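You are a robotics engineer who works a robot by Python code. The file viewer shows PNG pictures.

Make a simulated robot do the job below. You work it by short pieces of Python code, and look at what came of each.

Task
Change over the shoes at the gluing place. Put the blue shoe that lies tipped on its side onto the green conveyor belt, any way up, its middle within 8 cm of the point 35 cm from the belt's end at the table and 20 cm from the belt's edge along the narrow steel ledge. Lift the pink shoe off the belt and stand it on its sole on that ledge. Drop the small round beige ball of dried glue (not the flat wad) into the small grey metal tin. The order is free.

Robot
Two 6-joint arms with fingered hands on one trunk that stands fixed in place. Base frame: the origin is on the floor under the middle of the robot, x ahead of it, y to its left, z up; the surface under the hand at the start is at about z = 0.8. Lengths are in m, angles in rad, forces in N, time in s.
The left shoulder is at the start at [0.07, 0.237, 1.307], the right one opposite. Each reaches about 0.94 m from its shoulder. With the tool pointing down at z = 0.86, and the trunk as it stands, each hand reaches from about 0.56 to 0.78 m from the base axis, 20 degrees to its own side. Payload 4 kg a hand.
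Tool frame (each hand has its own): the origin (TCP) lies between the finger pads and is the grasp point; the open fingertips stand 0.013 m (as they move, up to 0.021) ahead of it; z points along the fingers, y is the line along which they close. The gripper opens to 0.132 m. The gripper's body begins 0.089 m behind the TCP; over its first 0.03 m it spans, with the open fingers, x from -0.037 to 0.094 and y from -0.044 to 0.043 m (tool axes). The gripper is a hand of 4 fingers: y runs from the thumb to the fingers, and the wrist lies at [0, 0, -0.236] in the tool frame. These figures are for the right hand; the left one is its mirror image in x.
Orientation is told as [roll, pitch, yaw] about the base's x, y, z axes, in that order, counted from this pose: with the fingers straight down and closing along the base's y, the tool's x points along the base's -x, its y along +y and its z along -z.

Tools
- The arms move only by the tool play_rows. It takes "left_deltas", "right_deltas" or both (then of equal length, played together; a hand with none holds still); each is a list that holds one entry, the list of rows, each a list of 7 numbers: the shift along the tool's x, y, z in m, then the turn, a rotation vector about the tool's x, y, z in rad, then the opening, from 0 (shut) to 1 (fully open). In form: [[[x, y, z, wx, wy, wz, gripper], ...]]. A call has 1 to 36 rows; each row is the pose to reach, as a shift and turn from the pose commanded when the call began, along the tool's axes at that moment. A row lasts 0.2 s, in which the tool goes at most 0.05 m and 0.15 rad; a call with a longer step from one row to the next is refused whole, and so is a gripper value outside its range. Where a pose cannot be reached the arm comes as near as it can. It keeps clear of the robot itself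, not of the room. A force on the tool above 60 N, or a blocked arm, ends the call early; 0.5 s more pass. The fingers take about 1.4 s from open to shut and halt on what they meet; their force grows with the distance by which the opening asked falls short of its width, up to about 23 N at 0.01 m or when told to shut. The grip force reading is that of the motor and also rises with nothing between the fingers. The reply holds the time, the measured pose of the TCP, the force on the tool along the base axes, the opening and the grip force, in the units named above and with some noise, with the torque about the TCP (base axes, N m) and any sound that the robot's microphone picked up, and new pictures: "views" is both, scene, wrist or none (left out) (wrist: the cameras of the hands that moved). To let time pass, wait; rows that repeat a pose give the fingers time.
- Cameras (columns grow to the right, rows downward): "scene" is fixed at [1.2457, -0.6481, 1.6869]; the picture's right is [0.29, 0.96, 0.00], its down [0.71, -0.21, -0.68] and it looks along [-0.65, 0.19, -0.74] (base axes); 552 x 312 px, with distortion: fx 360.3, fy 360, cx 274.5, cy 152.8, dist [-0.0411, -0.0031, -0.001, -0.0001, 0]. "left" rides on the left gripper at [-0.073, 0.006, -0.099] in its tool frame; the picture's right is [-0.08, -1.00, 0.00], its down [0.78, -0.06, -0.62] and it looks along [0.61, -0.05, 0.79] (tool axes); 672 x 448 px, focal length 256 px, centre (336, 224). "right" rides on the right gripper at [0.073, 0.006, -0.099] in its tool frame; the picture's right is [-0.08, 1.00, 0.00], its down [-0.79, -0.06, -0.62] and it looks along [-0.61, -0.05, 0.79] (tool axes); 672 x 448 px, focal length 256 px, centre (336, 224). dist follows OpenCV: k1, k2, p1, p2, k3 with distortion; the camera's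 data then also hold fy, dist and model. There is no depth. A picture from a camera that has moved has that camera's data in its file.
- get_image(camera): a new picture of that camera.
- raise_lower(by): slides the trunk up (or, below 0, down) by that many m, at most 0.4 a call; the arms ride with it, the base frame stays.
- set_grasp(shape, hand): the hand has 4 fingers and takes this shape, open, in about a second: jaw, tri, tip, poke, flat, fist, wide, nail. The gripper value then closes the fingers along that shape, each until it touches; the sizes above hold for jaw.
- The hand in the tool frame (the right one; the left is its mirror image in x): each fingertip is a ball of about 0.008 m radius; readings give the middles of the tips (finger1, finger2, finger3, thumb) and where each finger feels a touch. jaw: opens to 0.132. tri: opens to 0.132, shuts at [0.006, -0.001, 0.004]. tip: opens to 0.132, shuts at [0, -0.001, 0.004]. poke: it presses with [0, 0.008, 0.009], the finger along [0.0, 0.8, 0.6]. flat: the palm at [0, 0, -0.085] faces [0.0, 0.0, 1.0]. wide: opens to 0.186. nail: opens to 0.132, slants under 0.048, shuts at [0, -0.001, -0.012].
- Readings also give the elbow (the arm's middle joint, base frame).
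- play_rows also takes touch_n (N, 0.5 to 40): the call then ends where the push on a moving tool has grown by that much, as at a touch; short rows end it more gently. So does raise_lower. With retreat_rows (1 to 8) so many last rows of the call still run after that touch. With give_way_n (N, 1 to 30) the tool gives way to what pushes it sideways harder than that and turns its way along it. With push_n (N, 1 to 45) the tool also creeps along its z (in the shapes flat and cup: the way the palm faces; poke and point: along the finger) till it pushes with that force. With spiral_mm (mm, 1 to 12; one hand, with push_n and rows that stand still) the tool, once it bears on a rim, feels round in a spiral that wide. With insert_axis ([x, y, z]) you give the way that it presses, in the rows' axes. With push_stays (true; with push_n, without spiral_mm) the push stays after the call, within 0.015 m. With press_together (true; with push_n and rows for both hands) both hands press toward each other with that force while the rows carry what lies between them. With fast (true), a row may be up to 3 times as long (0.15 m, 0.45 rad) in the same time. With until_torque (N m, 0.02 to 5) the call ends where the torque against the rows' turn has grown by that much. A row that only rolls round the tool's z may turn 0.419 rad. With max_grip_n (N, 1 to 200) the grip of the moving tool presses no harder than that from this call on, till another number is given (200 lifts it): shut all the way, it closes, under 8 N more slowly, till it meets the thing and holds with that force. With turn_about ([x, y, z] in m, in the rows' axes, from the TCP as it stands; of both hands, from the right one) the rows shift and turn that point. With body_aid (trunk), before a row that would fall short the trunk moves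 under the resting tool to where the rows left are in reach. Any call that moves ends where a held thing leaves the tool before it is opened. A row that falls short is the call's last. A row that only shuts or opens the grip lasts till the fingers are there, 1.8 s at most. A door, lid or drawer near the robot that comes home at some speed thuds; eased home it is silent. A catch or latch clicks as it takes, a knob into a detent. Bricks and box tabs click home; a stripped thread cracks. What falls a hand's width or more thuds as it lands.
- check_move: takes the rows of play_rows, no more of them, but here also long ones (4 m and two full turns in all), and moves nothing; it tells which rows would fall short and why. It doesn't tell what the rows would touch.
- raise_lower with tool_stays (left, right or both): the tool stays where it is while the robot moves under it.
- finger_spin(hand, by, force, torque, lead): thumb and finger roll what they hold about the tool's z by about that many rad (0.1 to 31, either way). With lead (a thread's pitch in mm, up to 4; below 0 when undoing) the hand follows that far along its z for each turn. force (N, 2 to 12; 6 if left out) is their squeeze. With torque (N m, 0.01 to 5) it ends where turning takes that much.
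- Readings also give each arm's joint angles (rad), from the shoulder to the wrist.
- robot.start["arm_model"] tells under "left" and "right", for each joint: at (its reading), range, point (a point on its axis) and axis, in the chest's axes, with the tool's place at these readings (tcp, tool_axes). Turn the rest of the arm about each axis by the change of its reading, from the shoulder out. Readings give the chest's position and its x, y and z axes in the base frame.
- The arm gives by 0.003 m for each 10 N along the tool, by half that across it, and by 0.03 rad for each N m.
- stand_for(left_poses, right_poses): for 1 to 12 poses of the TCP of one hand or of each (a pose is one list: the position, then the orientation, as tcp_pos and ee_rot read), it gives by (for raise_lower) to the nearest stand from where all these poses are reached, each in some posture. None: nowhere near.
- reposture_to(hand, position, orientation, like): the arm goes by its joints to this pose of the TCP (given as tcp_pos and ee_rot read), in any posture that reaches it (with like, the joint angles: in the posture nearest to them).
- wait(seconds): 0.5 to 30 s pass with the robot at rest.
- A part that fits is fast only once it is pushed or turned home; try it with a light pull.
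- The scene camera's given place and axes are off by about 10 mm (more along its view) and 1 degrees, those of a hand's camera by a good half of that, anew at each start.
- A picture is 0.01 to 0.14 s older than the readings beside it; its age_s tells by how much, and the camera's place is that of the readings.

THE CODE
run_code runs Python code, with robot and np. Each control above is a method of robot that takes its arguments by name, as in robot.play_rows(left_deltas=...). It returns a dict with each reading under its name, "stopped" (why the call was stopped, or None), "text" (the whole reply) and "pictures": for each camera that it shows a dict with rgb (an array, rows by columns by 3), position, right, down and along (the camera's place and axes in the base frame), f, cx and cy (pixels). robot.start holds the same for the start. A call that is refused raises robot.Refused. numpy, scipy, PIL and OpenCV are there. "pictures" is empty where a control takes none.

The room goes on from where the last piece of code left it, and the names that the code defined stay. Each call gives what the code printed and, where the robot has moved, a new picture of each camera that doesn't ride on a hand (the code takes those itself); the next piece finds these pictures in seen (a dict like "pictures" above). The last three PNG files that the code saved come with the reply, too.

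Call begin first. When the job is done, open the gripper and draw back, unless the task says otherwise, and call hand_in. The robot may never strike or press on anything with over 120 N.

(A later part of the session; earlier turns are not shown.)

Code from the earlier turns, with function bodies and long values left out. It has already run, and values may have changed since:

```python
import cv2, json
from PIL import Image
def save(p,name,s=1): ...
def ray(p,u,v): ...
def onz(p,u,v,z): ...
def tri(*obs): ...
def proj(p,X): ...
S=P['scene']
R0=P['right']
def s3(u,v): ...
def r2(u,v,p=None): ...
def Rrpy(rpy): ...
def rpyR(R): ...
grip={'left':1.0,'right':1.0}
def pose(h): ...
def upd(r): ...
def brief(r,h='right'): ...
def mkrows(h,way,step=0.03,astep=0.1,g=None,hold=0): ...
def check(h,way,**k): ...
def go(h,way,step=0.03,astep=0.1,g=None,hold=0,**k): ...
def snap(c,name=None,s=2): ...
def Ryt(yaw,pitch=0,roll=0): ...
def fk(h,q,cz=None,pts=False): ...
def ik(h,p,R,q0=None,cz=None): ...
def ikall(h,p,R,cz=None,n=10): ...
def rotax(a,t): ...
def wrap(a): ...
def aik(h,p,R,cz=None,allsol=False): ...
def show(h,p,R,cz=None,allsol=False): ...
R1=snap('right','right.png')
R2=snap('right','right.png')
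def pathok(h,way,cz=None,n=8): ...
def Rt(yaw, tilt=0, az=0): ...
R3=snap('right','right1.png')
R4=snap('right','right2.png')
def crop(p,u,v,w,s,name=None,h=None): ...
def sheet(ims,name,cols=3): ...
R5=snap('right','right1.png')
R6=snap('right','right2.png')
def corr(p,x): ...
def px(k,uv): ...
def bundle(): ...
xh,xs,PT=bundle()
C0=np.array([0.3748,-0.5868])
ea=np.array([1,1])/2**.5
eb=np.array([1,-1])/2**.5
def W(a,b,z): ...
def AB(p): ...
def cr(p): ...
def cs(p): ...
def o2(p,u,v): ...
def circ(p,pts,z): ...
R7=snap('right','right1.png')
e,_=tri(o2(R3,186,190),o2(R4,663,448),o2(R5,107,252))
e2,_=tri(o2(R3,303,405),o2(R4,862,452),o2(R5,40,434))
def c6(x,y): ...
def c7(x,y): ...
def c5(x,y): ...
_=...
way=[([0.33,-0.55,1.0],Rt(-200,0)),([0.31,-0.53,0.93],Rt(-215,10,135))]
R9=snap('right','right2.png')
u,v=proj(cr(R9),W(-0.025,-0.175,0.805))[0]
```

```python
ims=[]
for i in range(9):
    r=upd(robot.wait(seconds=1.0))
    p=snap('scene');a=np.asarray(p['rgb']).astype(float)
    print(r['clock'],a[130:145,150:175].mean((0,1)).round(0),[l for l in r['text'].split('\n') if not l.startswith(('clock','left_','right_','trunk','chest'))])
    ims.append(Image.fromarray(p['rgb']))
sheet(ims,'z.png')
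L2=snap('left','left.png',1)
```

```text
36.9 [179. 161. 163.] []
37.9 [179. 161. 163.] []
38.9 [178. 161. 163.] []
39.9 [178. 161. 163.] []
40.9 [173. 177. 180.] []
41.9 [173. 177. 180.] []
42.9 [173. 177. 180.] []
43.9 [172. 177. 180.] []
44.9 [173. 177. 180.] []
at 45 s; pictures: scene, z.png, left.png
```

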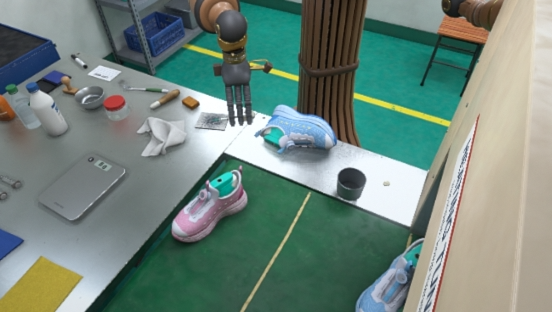

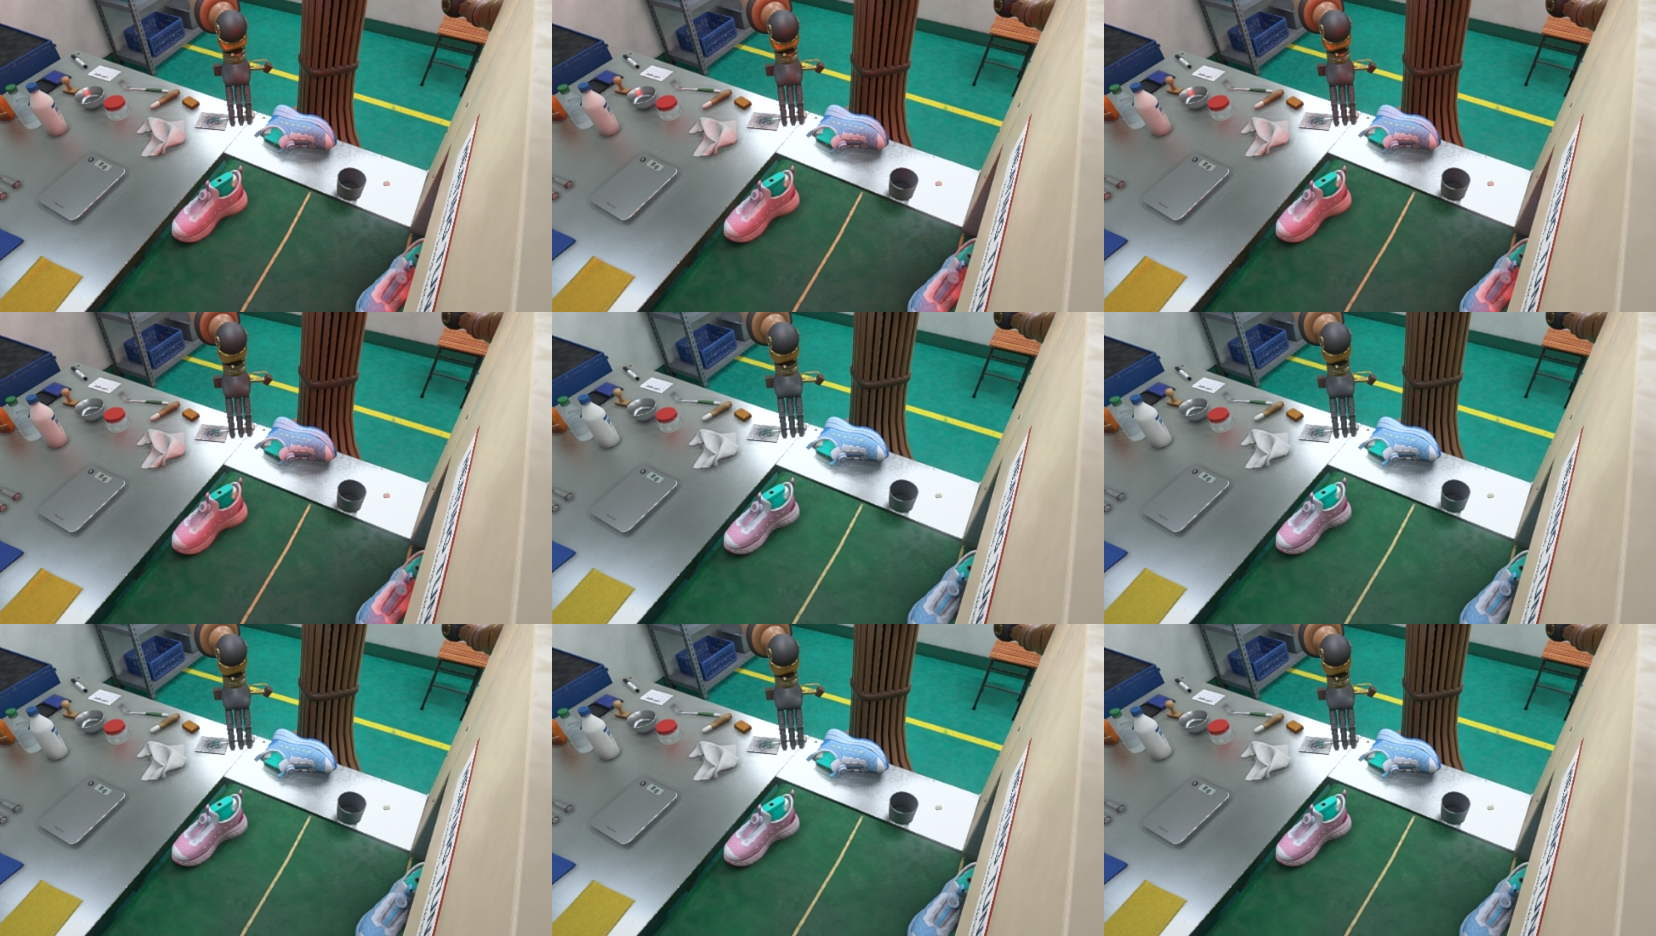

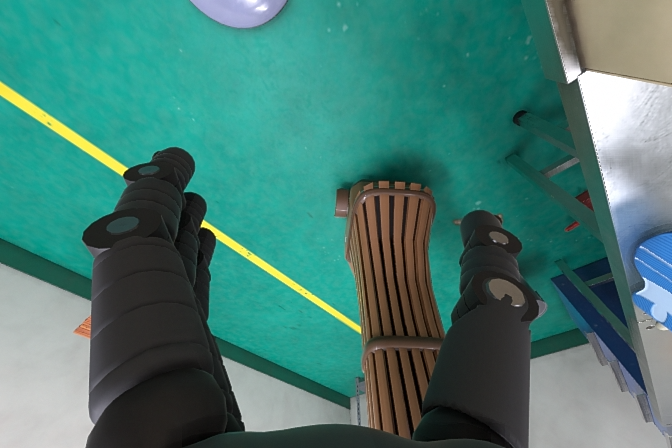

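```python
from PIL import ImageDraw
def hull(sil,ar,br,zr,d=0.003):
    A,B,Zz=np.meshgrid(np.arange(*ar,d),np.arange(*br,d),np.arange(*zr,d),indexing='ij')
    X=np.c_[C0+A.reshape(-1,1)*ea+B.reshape(-1,1)*eb,Zz.ravel()];ok=np.ones(len(X),bool)
    for p,s,poly in sil:
        H,Wd=p['rgb'].shape[:2];m=np.zeros((H*s,Wd*s),np.uint8);cv2.fillPoly(m,[np.array(poly,np.int32)],1)
        uv=((proj(p,X)+.5)*s).astype(int);ins=(uv[:,0]>=0)&(uv[:,0]<Wd*s)&(uv[:,1]>=0)&(uv[:,1]<H*s)
        k=np.ones(len(X),bool);k[ins]=m[uv[ins,1],uv[ins,0]]>0;ok&=k
    return np.c_[A.ravel(),B.ravel(),Zz.ravel()][ok]
silB=[(cr(R4),2,[(135,24),(175,28),(230,60),(290,100),(340,115),(400,135),(440,150),(442,135),(470,128),(502,133),(505,150),(520,135),(540,103),(565,108),(567,125),(545,145),(550,168),(600,215),(641,260),(635,278),(625,283),(635,293),(655,300),(675,291),(690,303),(675,322),(640,335),(612,357),(570,400),(555,440),(530,456),(495,453),(450,435),(400,385),(350,352),(290,328),(220,290),(150,235),(100,180),(70,120),(67,80),(85,50),(105,38)]),
(cr(R5),2,[(232,210),(245,175),(280,143),(330,123),(400,123),(450,138),(500,146),(545,140),(590,124),(640,120),(690,130),(740,160),(780,200),(794,235),(780,268),(750,298),(700,322),(640,340),(585,355),(580,370),(555,378),(550,398),(520,398),(515,392),(430,394),(400,378),(370,387),(355,392),(343,382),(342,355),(315,310),(270,275),(240,240)]),
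(cs(S),3,[(818,340),(826,320),(850,312),(880,323),(905,338),(945,343),(982,363),(1002,395),(1013,420),(1007,440),(985,449),(940,448),(880,448),(855,450),(843,463),(831,455),(836,443),(798,427),(788,414),(780,407),(770,413),(762,404),(788,383),(808,358)]),
(cr(R1),2,[(682,45),(715,22),(740,0),(912,0),(925,45),(955,90),(978,135),(985,175),(975,205),(950,222),(930,225),(895,205),(850,178),(822,162),(818,175),(795,180),(780,168),(760,186),(748,180),(762,165),(735,125),(715,85),(725,75),(722,55),(705,48),(690,55)])]
HB=hull(silB,(0.0,0.40),(-0.26,0.0),(0.801,0.94))
print(HB.min(0),HB.max(0),HB.mean(0))
def plothull(H,name,ax=0,cuts=()):
    s=3000;o=H.min(0)-0.02;e=H.max(0)+0.02
    im=Image.new('RGB',(1500,1100),'white');d=ImageDraw.Draw(im)
    for a,b,z in H[np.argsort(H[:,2])]:
        c=int((z-0.8)/0.13*255);d.rectangle([(a-o[0])*s-4,(b-o[1])*s-4,(a-o[0])*s+5,(b-o[1])*s+5],fill=(c,c,255-c))
    for a in np.arange(np.ceil(o[0]*50)/50,e[0],0.02): d.line([(a-o[0])*s,0,(a-o[0])*s,(e[1]-o[1])*s],fill='gray');d.text(((a-o[0])*s+2,2),'%.2f'%a,fill='black')
    for b in np.arange(np.ceil(o[1]*50)/50,e[1],0.02): d.line([0,(b-o[1])*s,(e[0]-o[0])*s,(b-o[1])*s],fill='gray');d.text((2,(b-o[1])*s+2),'%.2f'%b,fill='black')
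    im.save(name)
plothull(HB,'z.png')
for a in np.arange(0.10,0.30,0.02):
    h=HB[np.abs(HB[:,0]-a)<0.0016]
    print('a %.2f'%a,' '.join('z%.2f[%.3f %.3f]'%(z,h[np.abs(h[:,2]-z)<0.002,1].min(),h[np.abs(h[:,2]-z)<0.002,1].max()) for z in np.arange(0.81,0.91,0.015) if (np.abs(h[:,2]-z)<0.002).any()))
for a,b,c,d in [((284,198),(990,209),(901,165),(637,325)),((387,262),(949,151),(870,122),(553,330)),((511,330),(876,62),(814,57),(431,341))]:
    X,_=tri(o2(R4,*a),o2(R0,*b),o2(R1,*c),o2(R5,*d));print(AB(X),_)
X,_=tri(o2(R4,470,140),o2(R0,847,213),o2(R1,802,172));print('dial',AB(X),_)
X,_=tri(o2(R4,638,270),o2(R0,735,98),o2(R1,716,83),o2(R3,432,168));print('last back top',AB(X),_)
```

```text
[ 0.063 -0.242  0.801] [ 0.333 -0.065  0.939] [ 0.1834 -0.1675  0.8489]
a 0.10 z0.81[-0.227 -0.107] z0.83[-0.227 -0.107] z0.84[-0.230 -0.110] z0.86[-0.230 -0.119] z0.87[-0.230 -0.131] z0.89[-0.212 -0.194]
a 0.12 z0.81[-0.230 -0.098] z0.83[-0.233 -0.095] z0.84[-0.236 -0.092] z0.86[-0.239 -0.107] z0.87[-0.236 -0.122] z0.89[-0.221 -0.143] z0.90[-0.206 -0.152]
a 0.14 z0.81[-0.227 -0.098] z0.83[-0.233 -0.092] z0.84[-0.236 -0.089] z0.86[-0.239 -0.101] z0.87[-0.233 -0.116] z0.89[-0.221 -0.128] z0.90[-0.206 -0.140]
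a 0.16 z0.81[-0.221 -0.095] z0.83[-0.227 -0.089] z0.84[-0.233 -0.086] z0.86[-0.239 -0.098] z0.87[-0.227 -0.113] z0.89[-0.212 -0.125] z0.90[-0.200 -0.137]
a 0.18 z0.81[-0.215 -0.077] z0.83[-0.221 -0.068] z0.84[-0.221 -0.083] z0.86[-0.215 -0.092] z0.87[-0.212 -0.101] z0.89[-0.206 -0.116] z0.90[-0.197 -0.128]
a 0.20 z0.81[-0.212 -0.110] z0.83[-0.218 -0.098] z0.84[-0.215 -0.095] z0.86[-0.212 -0.104] z0.87[-0.209 -0.116] z0.89[-0.203 -0.128] z0.90[-0.197 -0.140]
a 0.22 z0.81[-0.215 -0.128] z0.83[-0.218 -0.122] z0.84[-0.215 -0.122] z0.86[-0.212 -0.122] z0.87[-0.209 -0.128] z0.89[-0.203 -0.140] z0.90[-0.200 -0.152]
a 0.24 z0.81[-0.218 -0.134] z0.83[-0.221 -0.131] z0.84[-0.215 -0.128] z0.86[-0.212 -0.128] z0.87[-0.206 -0.131] z0.89[-0.203 -0.143] z0.90[-0.197 -0.152]
a 0.26 z0.81[-0.215 -0.143] z0.83[-0.218 -0.140] z0.84[-0.215 -0.137] z0.86[-0.209 -0.134] z0.87[-0.206 -0.134] z0.89[-0.200 -0.146] z0.90[-0.197 -0.155]
a 0.28 z0.81[-0.209 -0.152] z0.83[-0.215 -0.146] z0.84[-0.212 -0.140] z0.86[-0.209 -0.137] z0.87[-0.203 -0.137] z0.89[-0.197 -0.149] z0.90[-0.188 -0.161]
[ 0.2381 -0.152   0.8883] [0.0008, 0.0006, 0.0007, 0.0001]
[ 0.1975 -0.1536  0.8829] [0.0005, 0.0007, 0.0002, 0.0002]
[ 0.1377 -0.1524  0.8731] [0.0005, 0.0001, 0.0007, 0.0003]
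dial [ 0.1985 -0.0996  0.8383] [0.0009, 0.0003, 0.0011]
last back top [ 0.0996 -0.0963  0.8294] [0.0026, 0.0004, 0.0018, 0.0022]
at 45 s; pictures: z.png
```

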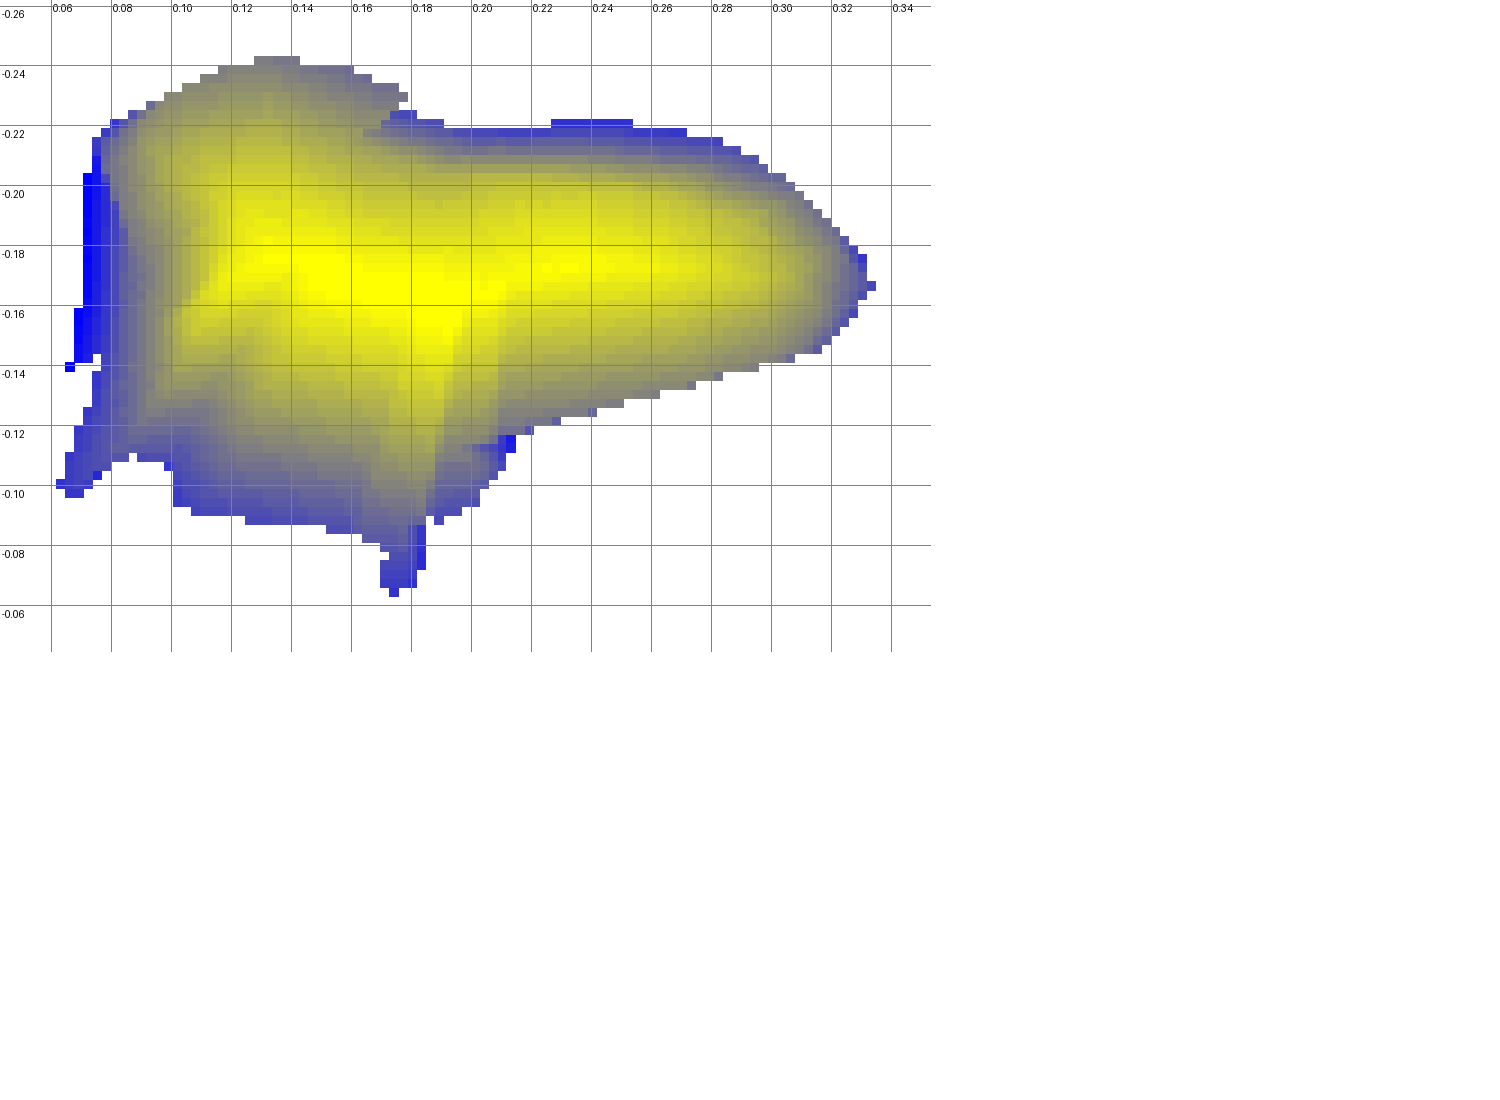

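```python
Rg=Rt(41,8,41);pg=W(0.222,-0.168,0.842)
show('right',pg,Rg);show('right',pg+[0,0,0.12],Rg)
for cz in(1.25,1.2,1.15):
    show('right',W(0.34,0.205,0.838),Rt(-45,11,-35),cz);show('right',W(0.34,0.205,0.93),Rt(-45,14,-35),cz)
way=[([0.43,-0.40,1.0],Rt(-30,5,20)),(pg-0.115*Rg[:,2],Rg)]
if pathok('right',way): go('right',way)
R10=snap('right','right1.png')
```

```text
[ 0.413 -0.311  0.842] [ 0. -8. 41.] None [([-0.16, 0.3, 0.0, 1.75, 0.38, -1.47, -2.24], 0.54), ([-0.16, 0.3, 0.0, 1.75, -2.76, 1.47, 0.9], 0.1)]
[ 0.413 -0.311  0.962] [ 0. -8. 41.] None [([-0.13, 0.44, 0.0, 2.05, 0.52, -1.75, -2.06], 0.25), ([-0.13, 0.44, 0.0, 2.05, -2.62, 1.75, 1.08], 0.24)]
[ 0.76  -0.491  0.838] [  2. -11. -45.] 1.25 []
[ 0.76  -0.491  0.93 ] [  2. -14. -45.] 1.25 [([1.11, 0.35, 0.0, 0.62, 0.08, -1.52, -1.07], 0.49)]
[ 0.76  -0.491  0.838] [  2. -11. -45.] 1.2 []
[ 0.76  -0.491  0.93 ] [  2. -14. -45.] 1.2 [([1.16, 0.35, 0.0, 0.68, 0.07, -1.62, -1.08], 0.39)]
[ 0.76  -0.491  0.838] [  2. -11. -45.] 1.15 [([1.21, 0.34, 0.0, 0.45, 0.06, -1.5, -1.1], 0.42)]
[ 0.76  -0.491  0.93 ] [  2. -14. -45.] 1.15 [([1.23, 0.35, 0.0, 0.69, 0.05, -1.7, -1.09], 0.3)]
  q [-0.08  0.75  0.    1.99  0.78 -1.7  -0.76] margin 0.31
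  q [-0.18  0.49  0.    2.06  0.57 -1.7  -2.04] margin 0.31
t 50.6 stop None | pos [0.3999, -0.3221, 0.9543] rot [0.001, -0.137, 0.713] F [0.3, -0.1, -0.1] T [0.03, 0.01, -0.01] w 0.132 gf 0.1 elbow [0.0425, -0.4088, 1.1325] chest [0.0008, -0.0007, 1.4467]
   > right joints allow a turn about the tool's z of: [5.061, -0.873]
at 51 s; pictures: scene, right1.png
```

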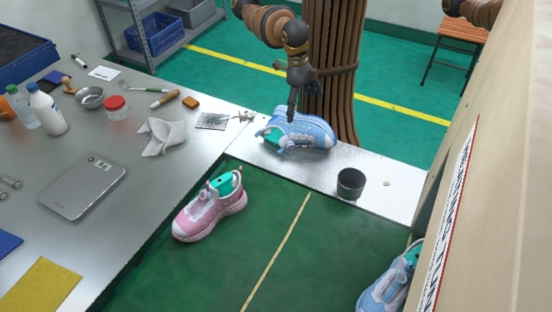

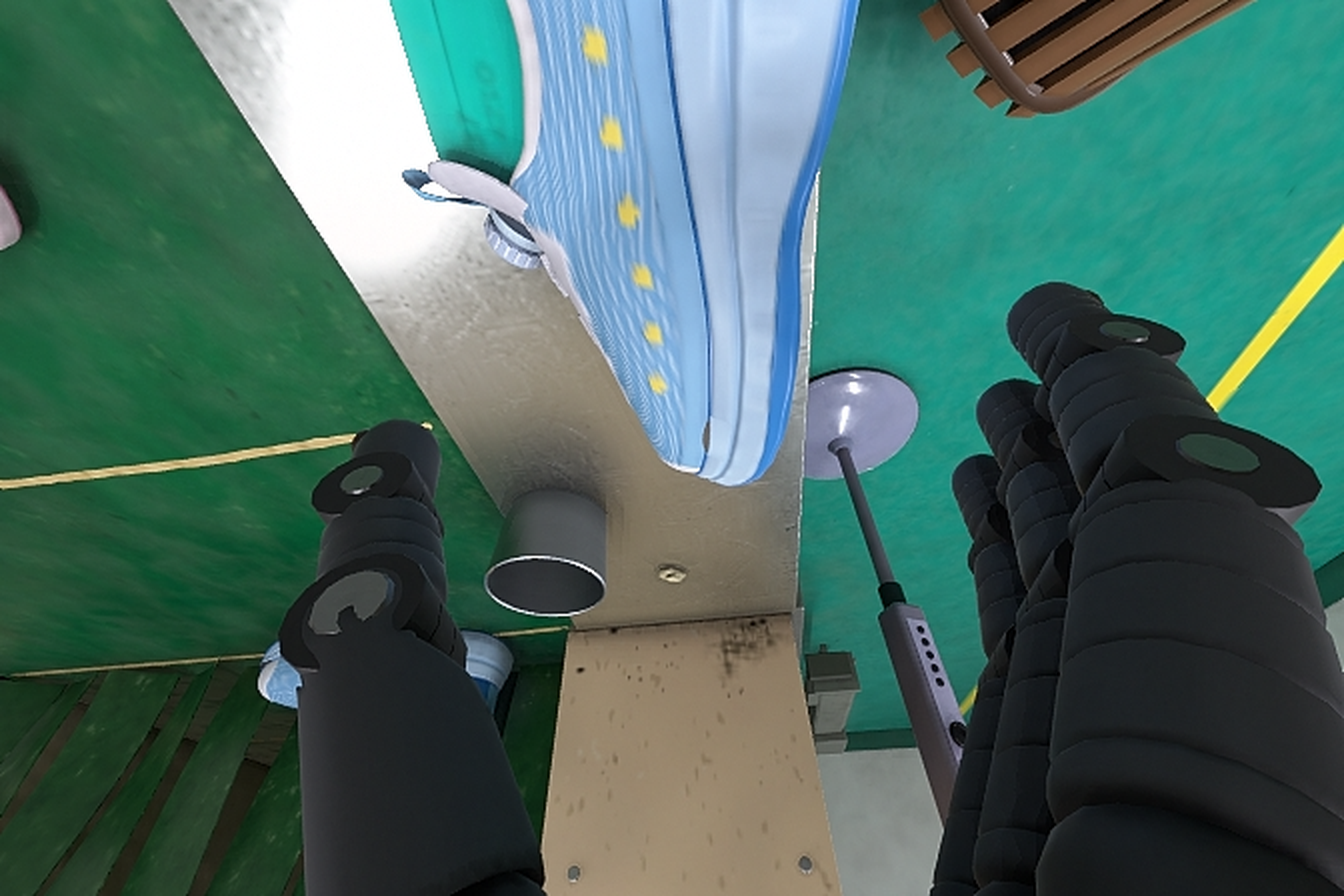

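```python
def overlay(p,pts,name,s=2,cal=None):
    im=Image.fromarray(p['rgb']).resize((p['rgb'].shape[1]*s,p['rgb'].shape[0]*s),Image.LANCZOS);d=ImageDraw.Draw(im)
    for u,v in (proj((cal or cr)(p),np.array(pts))+.5)*s: d.ellipse([u-5,v-5,u+5,v+5],outline='red',width=2)
    im.save(name)
tips=[pg+Rg@np.array(t) for t in [[0.023,0.074,0.005],[0,0.074,0.005],[-0.023,0.074,0.005],[0,-0.076,0.004],[0.023,0.05,0.01],[0,0.05,0.01],[-0.023,0.05,0.01],[0,-0.05,0.01]]]
overlay(R10,tips,'z.png')
r=go('right',[(pg,Rg)],step=0.01,touch_n=4)
R11=snap('right','right1.png')
```

```text
t 55.6 stop None | pos [0.4144, -0.3103, 0.8418] rot [-0.001, -0.137, 0.713] F [0.3, -0.3, -0.1] T [0.0, 0.0, 0.02] w 0.132 gf 0.0 elbow [0.0486, -0.3421, 1.1014] chest [0.0008, -0.0009, 1.4467]
   > right joints allow a turn about the tool's z of: [5.236, -0.698]
at 56 s; pictures: scene, z.png, right1.png
```

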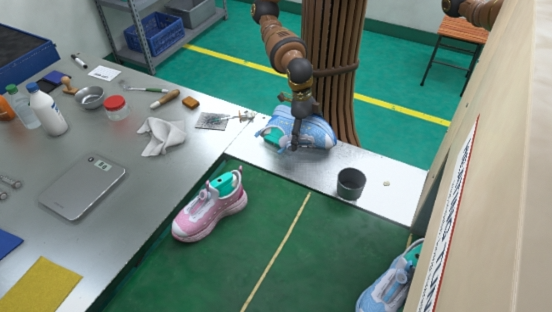

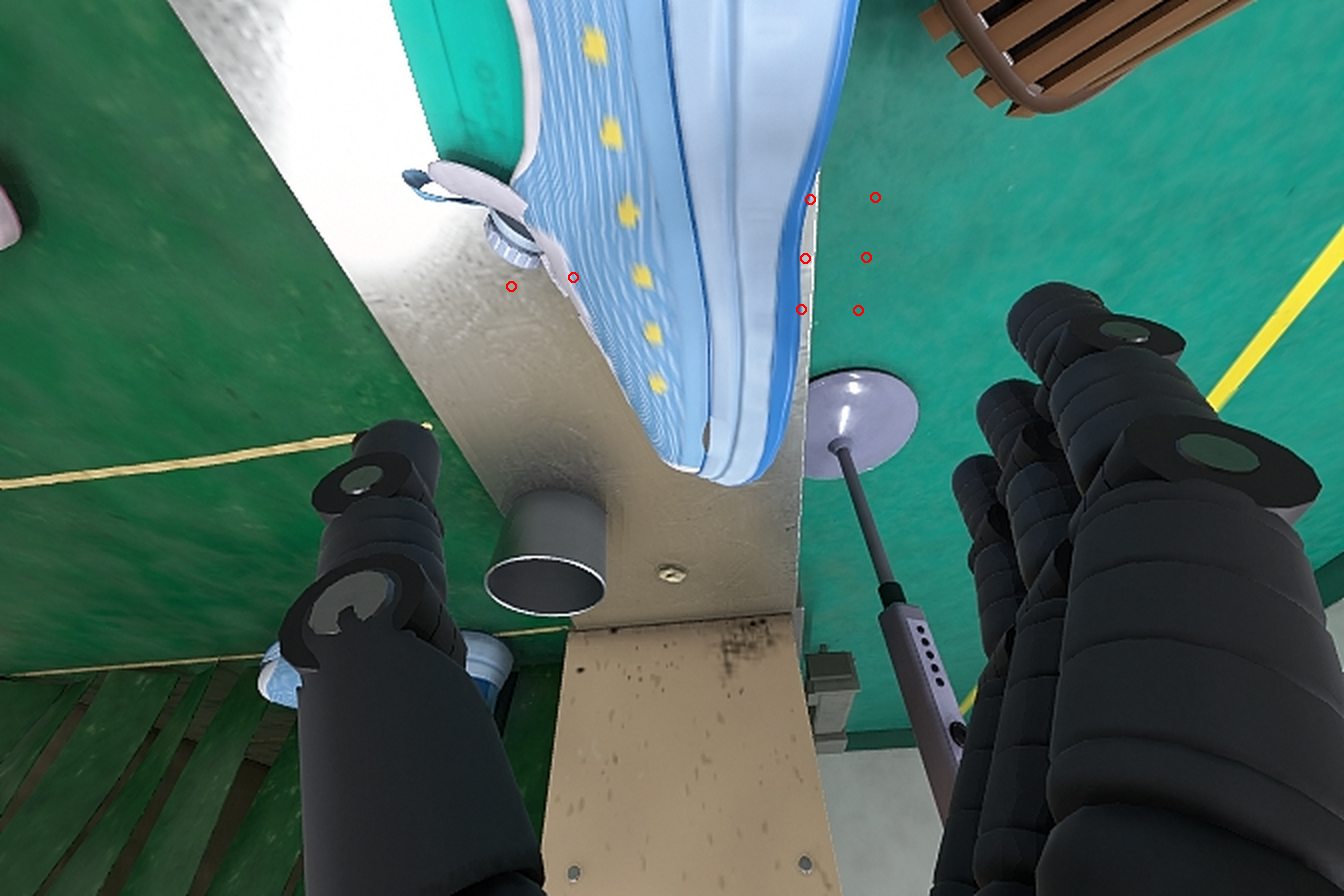

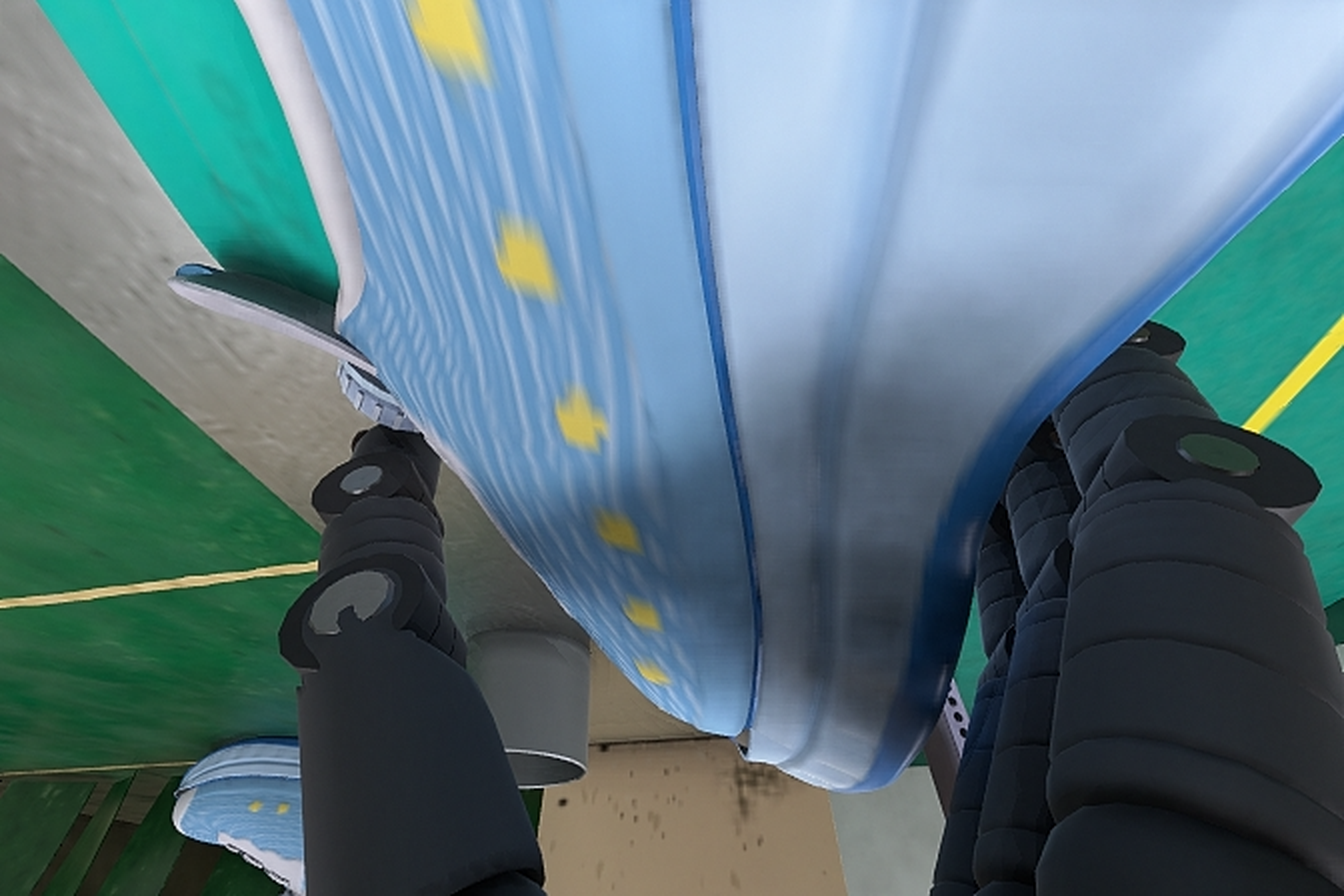

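```python
def setg(h,g,n=1,hold=0,**k):
    g0=grip[h];rows=[[0,0,0,0,0,0,float(g0+(g-g0)*(i+1)/n)] for i in range(n)];rows+=[rows[-1]]*hold
    grip[h]=g;r=upd(robot.play_rows(**{h+'_deltas':[rows]},**k));brief(r,h);print('   tips',r[h+'_fingertips']);return r
r=upd(robot.wait(seconds=1));brief(r);F0=np.array(r['right_ft_force']);T0=np.array(r['right_ft_torque'])
setg('right',0.7,4)
setg('right',0.0,3,hold=3)
R12=snap('right','right1.png')
```

```text
t 56.6 stop None | pos [0.4143, -0.3101, 0.8418] rot [-0.001, -0.137, 0.713] F [0.3, 0.2, -0.6] T [0.02, 0.01, -0.01] w 0.132 gf 0.1 elbow [0.0486, -0.3421, 1.1014] chest [0.0009, -0.0008, 1.4467]
t 59.3 stop None | pos [0.4155, -0.311, 0.8408] rot [0.0, -0.142, 0.719] F [2.1, -1.2, -0.5] T [0.05, 0.06, 0.03] w 0.0926 gf 6.1 elbow [0.0484, -0.3382, 1.1035] chest [0.0019, -0.0002, 1.4477]
   > right_touch: [[0.023, 0.0474, 0.007], [-0.0001, 0.0493, 0.0075], [-0.0224, 0.0486, 0.0063], [0.0034, -0.0431, 0.0008]]
   > right joints allow a turn about the tool's z of: [5.236, -0.698]
   tips [[0.0235, 0.054, 0.0062], [0.0002, 0.0551, 0.0061], [-0.0224, 0.0536, 0.0059], [-0.0001, -0.0482, 0.0047]]
t 60.9 stop None | pos [0.4155, -0.3109, 0.8409] rot [0.001, -0.141, 0.722] F [3.2, -0.4, -0.1] T [0.07, 0.07, 0.11] w 0.09 gf 23.0 elbow [0.0474, -0.3442, 1.0987] chest [0.0019, -0.0001, 1.4477]
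   > right_touch: [[0.0238, 0.0482, 0.0068], [-0.0001, 0.0486, 0.0068], [-0.0241, 0.0476, 0.007], [0.004, -0.0419, -0.0023]]
   > right joints allow a turn about the tool's z of: [5.236, -0.698]
   tips [[0.0235, 0.054, 0.0062], [-0.0003, 0.0537, 0.0068], [-0.0229, 0.0526, 0.006], [0.0008, -0.0473, 0.004]]
at 61 s; pictures: scene, right1.png
```

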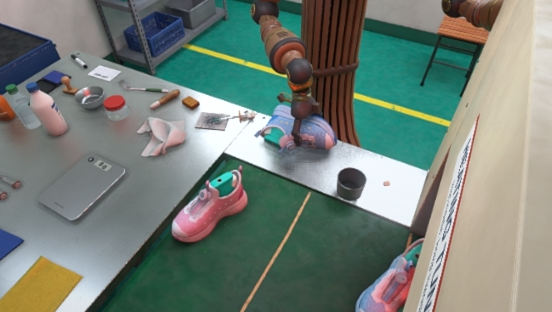

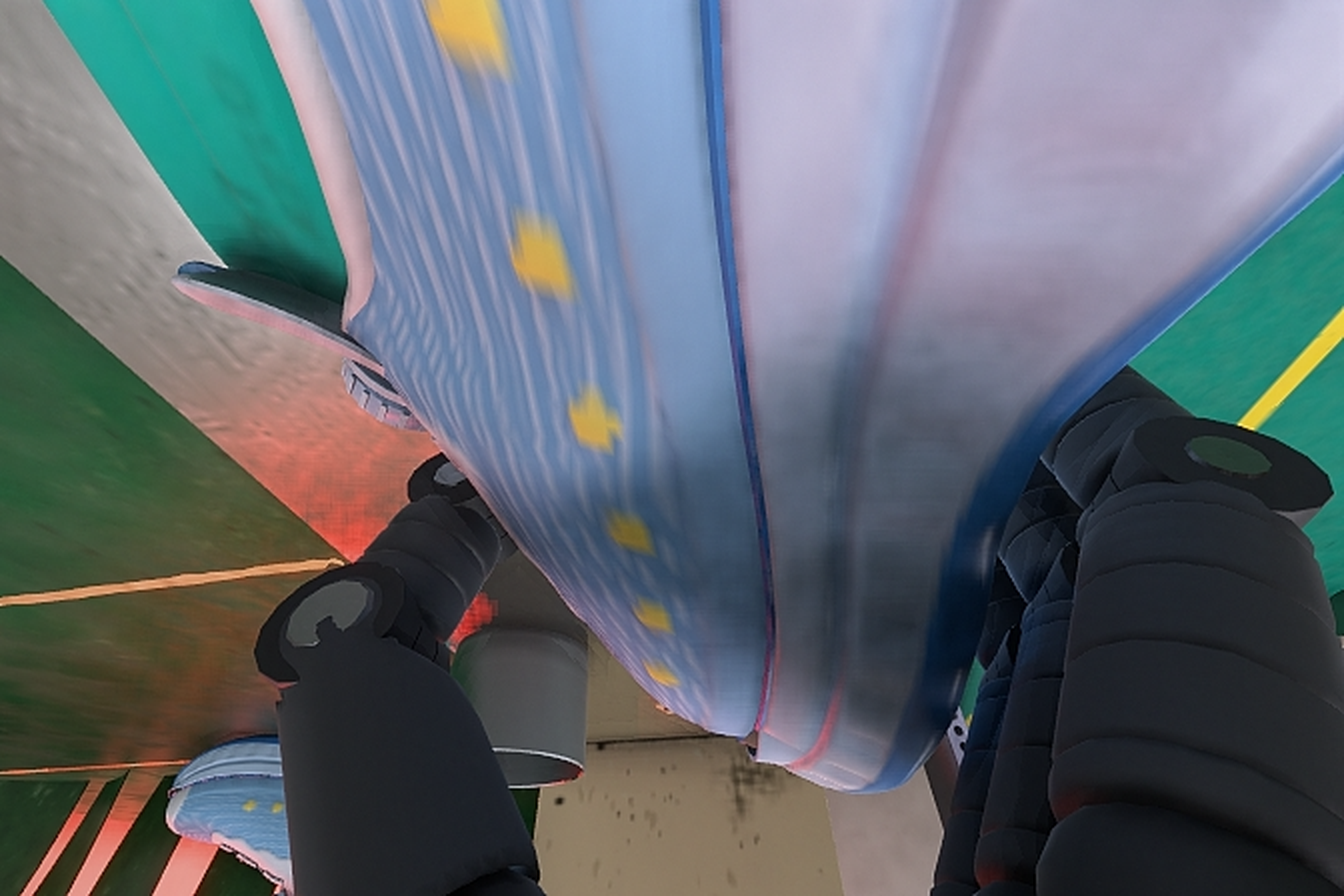

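```python
p,R=pose('right')
r=go('right',[(p+[0,0,0.025],R)],step=0.005)
r=upd(robot.wait(seconds=1.5));brief(r)
R13=snap('right','right1.png',1)
crop(snap('scene'),300,125,70,6,'z.png',50)
```

```text
t 63.2 stop None | pos [0.4139, -0.3104, 0.8668] rot [-0.001, -0.142, 0.719] F [1.2, 0.5, -6.0] T [0.16, -0.09, 0.02] w 0.0866 gf 23.3 elbow [0.0439, -0.352, 1.1077] chest [0.0021, -0.0004, 1.4477]
   > right_touch: [[0.0229, 0.0463, 0.0077], [-0.0002, 0.047, 0.0069], [-0.0234, 0.0471, 0.0064], [0.0033, -0.0411, 0.0022]]
   > right joints allow a turn about the tool's z of: [5.061, -0.698]
t 64.7 stop None | pos [0.4139, -0.3104, 0.8668] rot [-0.001, -0.142, 0.719] F [1.2, -0.4, -5.7] T [0.16, -0.08, 0.09] w 0.0865 gf 23.4 elbow [0.0439, -0.352, 1.1077] chest [0.002, -0.0003, 1.4477]
   > right_touch: [[0.0231, 0.0463, 0.0068], [-0.0002, 0.048, 0.0069], [-0.0229, 0.0477, 0.0061], [0.0038, -0.0419, 0.0024]]
at 65 s; pictures: scene, right1.png, z.png
```

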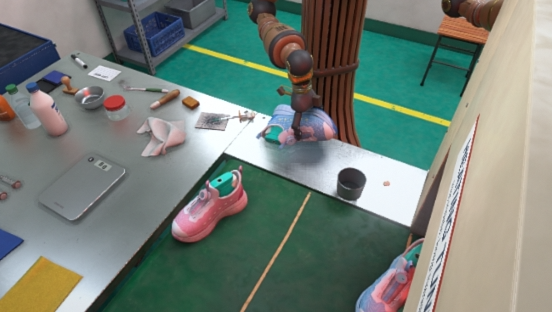

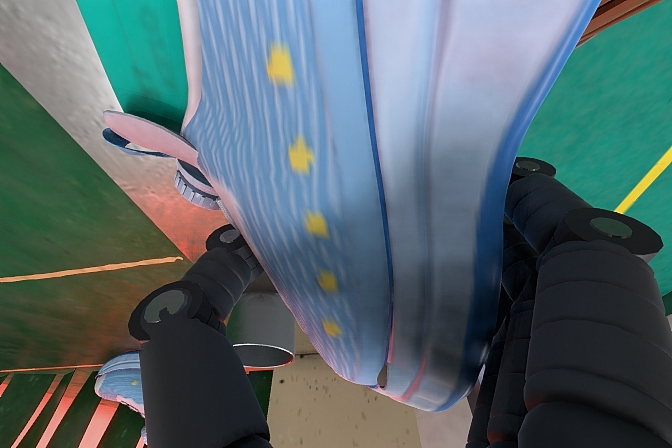

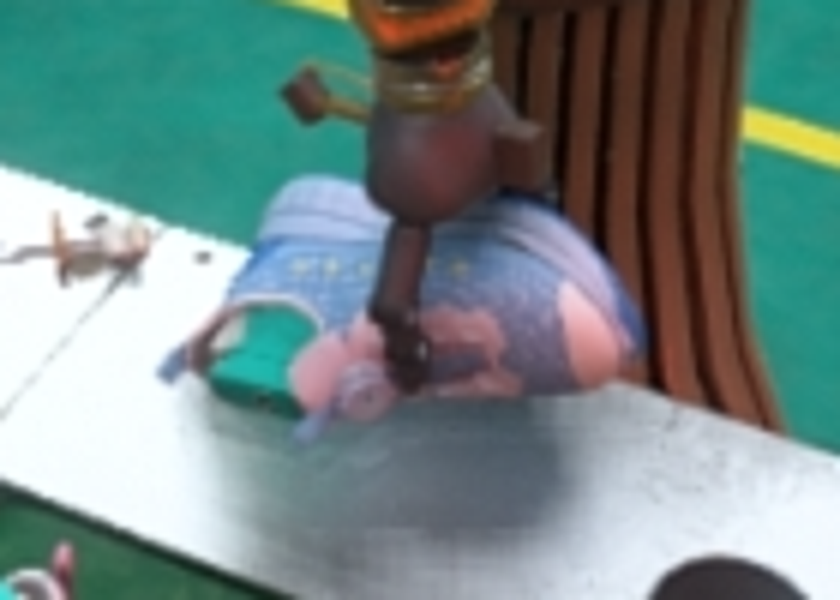

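```python
p,R=pose('right')
r=go('right',[(p+[0,0,0.025],R)],step=0.005)
A=snap('right')
r=upd(robot.wait(seconds=2));brief(r)
B=snap('right')
sheet([Image.fromarray(x['rgb']) for x in (R13,A,B)]+[crop(snap('scene'),300,120,70,4.5,None,50)],'z.png',2)
```

```text
t 66.2 stop None | pos [0.4143, -0.3104, 0.8921] rot [-0.002, -0.146, 0.719] F [0.0, -0.1, -7.0] T [0.17, -0.08, -0.01] w 0.0853 gf 23.1 elbow [0.0466, -0.3589, 1.1102] chest [0.0019, -0.0003, 1.4477]
   > right_touch: [[0.0229, 0.0449, 0.006], [-0.0006, 0.0469, 0.0061], [-0.0229, 0.0472, 0.0066], [0.0017, -0.0411, 0.0039]]
   > right joints allow a turn about the tool's z of: [5.061, -0.698]
t 68.2 stop None | pos [0.4144, -0.3104, 0.892] rot [-0.001, -0.141, 0.718] F [0.8, -0.4, -7.1] T [0.14, -0.11, 0.01] w 0.0844 gf 23.2 elbow [0.0466, -0.3589, 1.1102] chest [0.002, -0.0004, 1.4477]
   > right_touch: [[0.0233, 0.0452, 0.0057], [-0.0002, 0.0465, 0.0055], [-0.0231, 0.0475, 0.0063], [0.0023, -0.0397, 0.0041]]
at 68 s; pictures: scene, z.png
```

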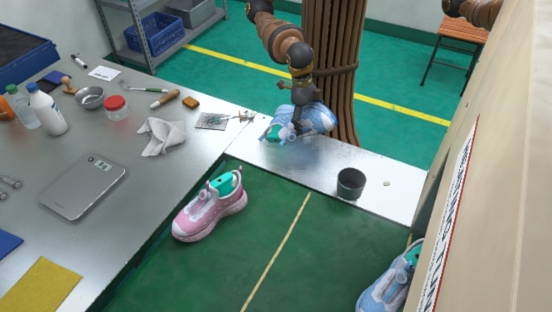

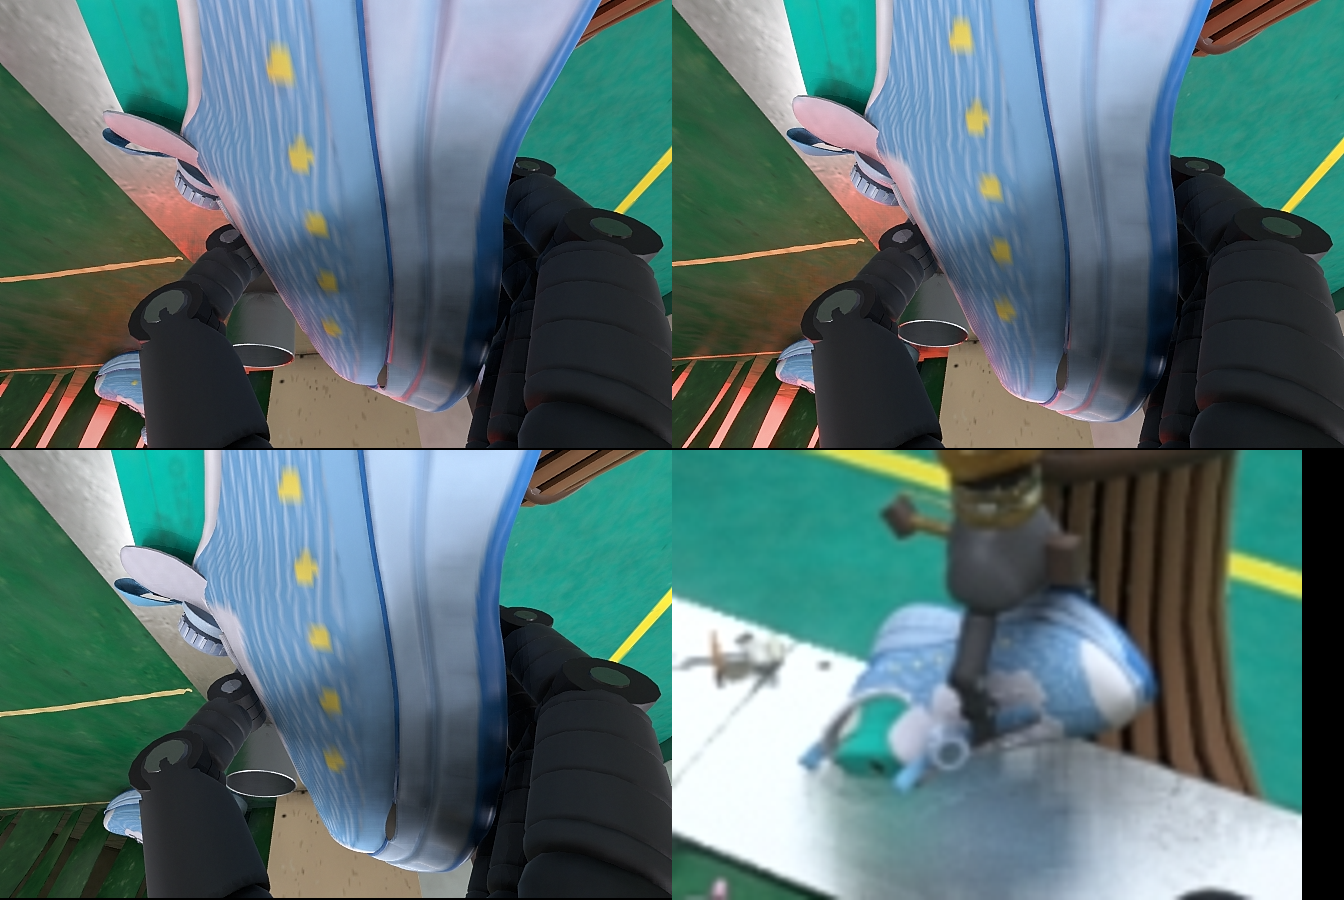

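```python
p,R=pose('right')
r=go('right',[(p-[0,0,0.03],R)],step=0.005,touch_n=9)
r=upd(robot.wait(seconds=0.5));brief(r)
p,R=pose('right')
r=go('right',[([p[0],p[1],0.845],R)],step=0.003,touch_n=6)
r=upd(robot.wait(seconds=0.5));brief(r)
B=snap('right')
sheet([Image.fromarray(x['rgb']) for x in (R12,B)]+[crop(snap('scene'),300,120,70,4.5,None,50)],'z.png',2)
```

```text
t 70.1 stop stopped in row 7 (right hand): the force on the tool changed by as much as was asked; the commanded pose now lies on the row's line, as far along as the tool got | pos [0.4144, -0.3108, 0.875] rot [0.006, -0.128, 0.713] F [2.2, 0.6, -3.9] T [0.13, 0.16, -0.05] w 0.084 gf 23.1 elbow [0.0516, -0.3479, 1.1055] chest [0.0019, 0.0, 1.4477]
   > right_touch: [[0.0225, 0.0455, 0.0069], [0.0001, 0.0471, 0.0064], [-0.0224, 0.0469, 0.006], [0.0017, -0.0397, 0.0044]]
   > right joints allow a turn about the tool's z of: [5.061, -0.698]
   > stopped in row 7 (right hand): the force on the tool changed by as much as was asked; the commanded pose now lies on the row's line, as far along as the tool got
t 70.6 stop None | pos [0.4146, -0.3105, 0.876] rot [0.002, -0.133, 0.714] F [3.6, 0.8, -2.9] T [0.14, 0.18, -0.04] w 0.084 gf 23.2 elbow [0.0481, -0.3485, 1.1071] chest [0.0021, -0.0001, 1.4477]
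   > right_touch: [[0.0235, 0.0462, 0.0066], [-0.0006, 0.047, 0.0063], [-0.0235, 0.0463, 0.0061], [0.0017, -0.04, 0.0042]]
t 71.9 stop stopped in row 4 (right hand): the force on the tool changed by as much as was asked; the commanded pose now lies on the row's line, as far along as the tool got | pos [0.4151, -0.3102, 0.8725] rot [0.008, -0.13, 0.714] F [1.8, -0.5, -2.1] T [0.02, 0.13, 0.02] w 0.0839 gf 23.5 elbow [0.0514, -0.3478, 1.1092] chest [0.0018, -0.0002, 1.4477]
   > right_touch: [[0.0221, 0.0458, 0.006], [0.0006, 0.0464, 0.0061], [-0.0227, 0.0464, 0.0062], [0.0025, -0.0396, 0.0043]]
   > right joints allow a turn about the tool's z of: [5.061, -0.698]
   > stopped in row 4 (right hand): the force on the tool changed by as much as was asked; the commanded pose now lies on the row's line, as far along as the tool got
t 72.4 stop None | pos [0.4148, -0.3102, 0.8728] rot [0.005, -0.134, 0.718] F [3.6, 0.7, -0.5] T [0.09, 0.21, -0.03] w 0.0839 gf 23.1 elbow [0.0517, -0.3511, 1.1038] chest [0.0019, 0.0001, 1.4478]
   > right_touch: [[0.0235, 0.0456, 0.0061], [-0.0002, 0.0473, 0.0053], [-0.0227, 0.0462, 0.006], [0.0021, -0.0402, 0.0037]]
at 72 s; pictures: scene, z.png
```

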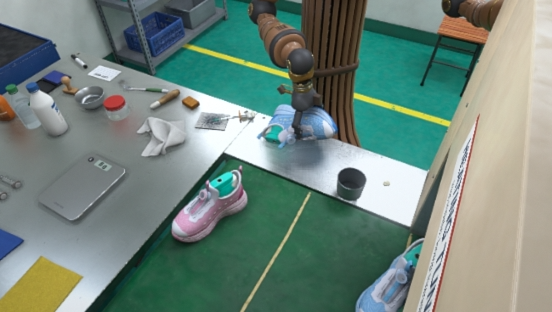

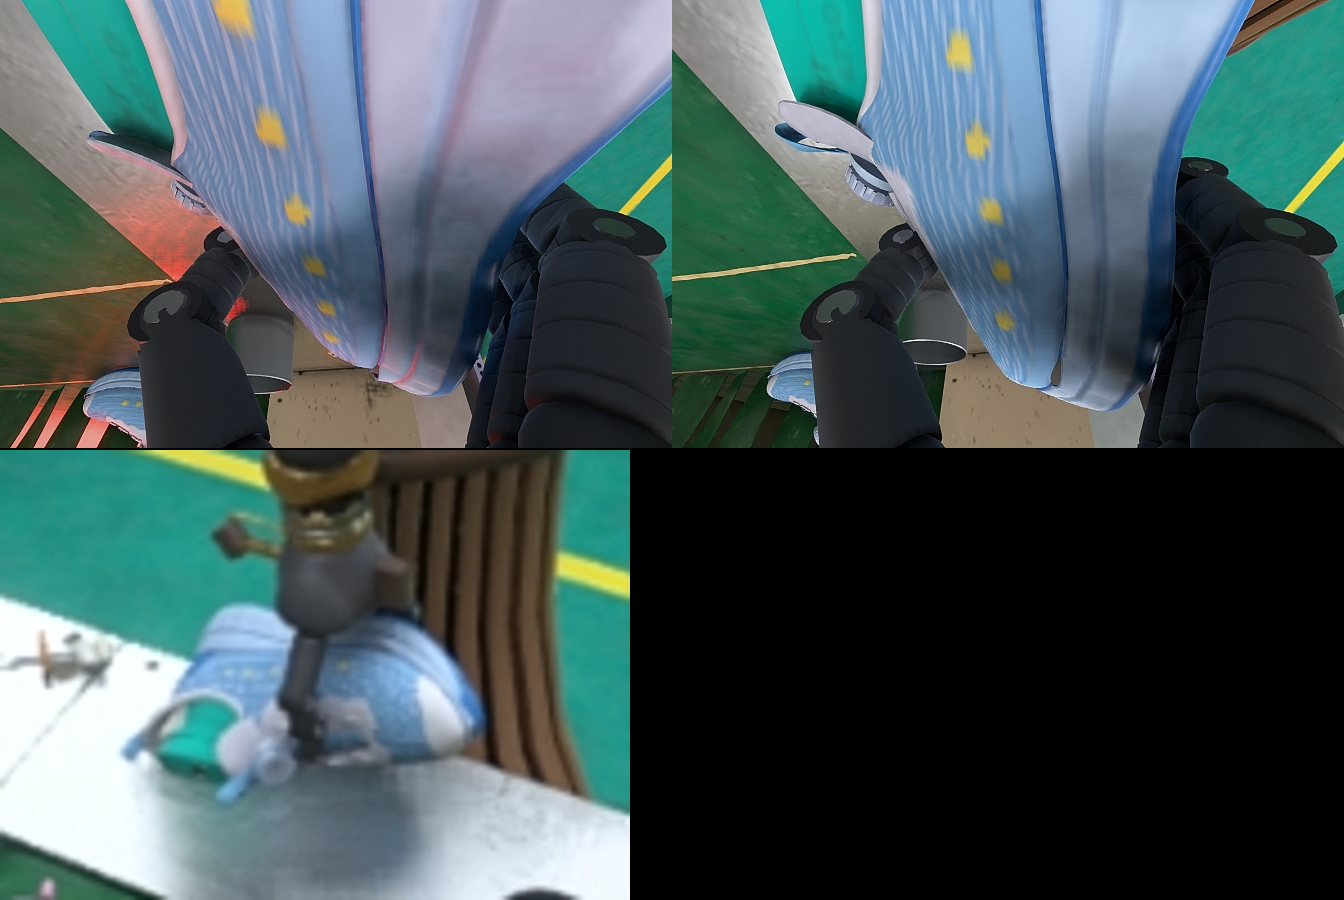

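```python
def about(h,piv,axis,deg,n=6):
    p,R=pose(h);out=[]
    for t in np.linspace(0,1,n+1)[1:]:
        Q=rotax(axis,np.radians(deg*t));out.append((piv+Q@(p-piv),Q@R))
    return out
way=about('right',W(0.12,-0.17,0.80),np.r_[-eb,0],12,6)
print(AB(way[-1][0]),np.degrees(rpyR(way[-1][1])))
if pathok('right',way[-1:]): r=go('right',way,step=0.01,touch_n=6)
r=upd(robot.wait(seconds=0.5));brief(r)
crop(snap('scene'),300,120,70,6,'z.png',50)
```

```text
[ 0.2367 -0.1673  0.8496] [-0.5181  4.2955 41.1622]
  q [-0.03  0.14  0.    1.67  0.09 -1.69 -2.28] margin 0.32
t 74.2 stop None | pos [0.4243, -0.3001, 0.8495] rot [-0.016, 0.081, 0.713] F [2.5, 0.1, -3.0] T [0.01, 0.28, 0.04] w 0.0839 gf 22.7 elbow [0.0945, -0.2852, 1.0895] chest [0.0021, 0.0002, 1.4477]
   > right_touch: [[0.0232, 0.0462, 0.0058], [-0.0001, 0.0476, 0.0065], [-0.0227, 0.0458, 0.0059], [0.0024, -0.0403, 0.0025]]
   > right joints allow a turn about the tool's z of: [5.236, -0.698]
t 74.7 stop None | pos [0.424, -0.3005, 0.8494] rot [-0.012, 0.079, 0.712] F [2.1, 1.3, -2.7] T [0.05, 0.28, -0.02] w 0.0839 gf 22.8 elbow [0.0915, -0.2861, 1.0927] chest [0.002, 0.0002, 1.4477]
   > right_touch: [[0.0234, 0.047, 0.0055], [0.0006, 0.0479, 0.0062], [-0.0233, 0.0456, 0.0058], [0.0017, -0.0401, 0.0026]]
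at 75 s; pictures: scene, z.png
```

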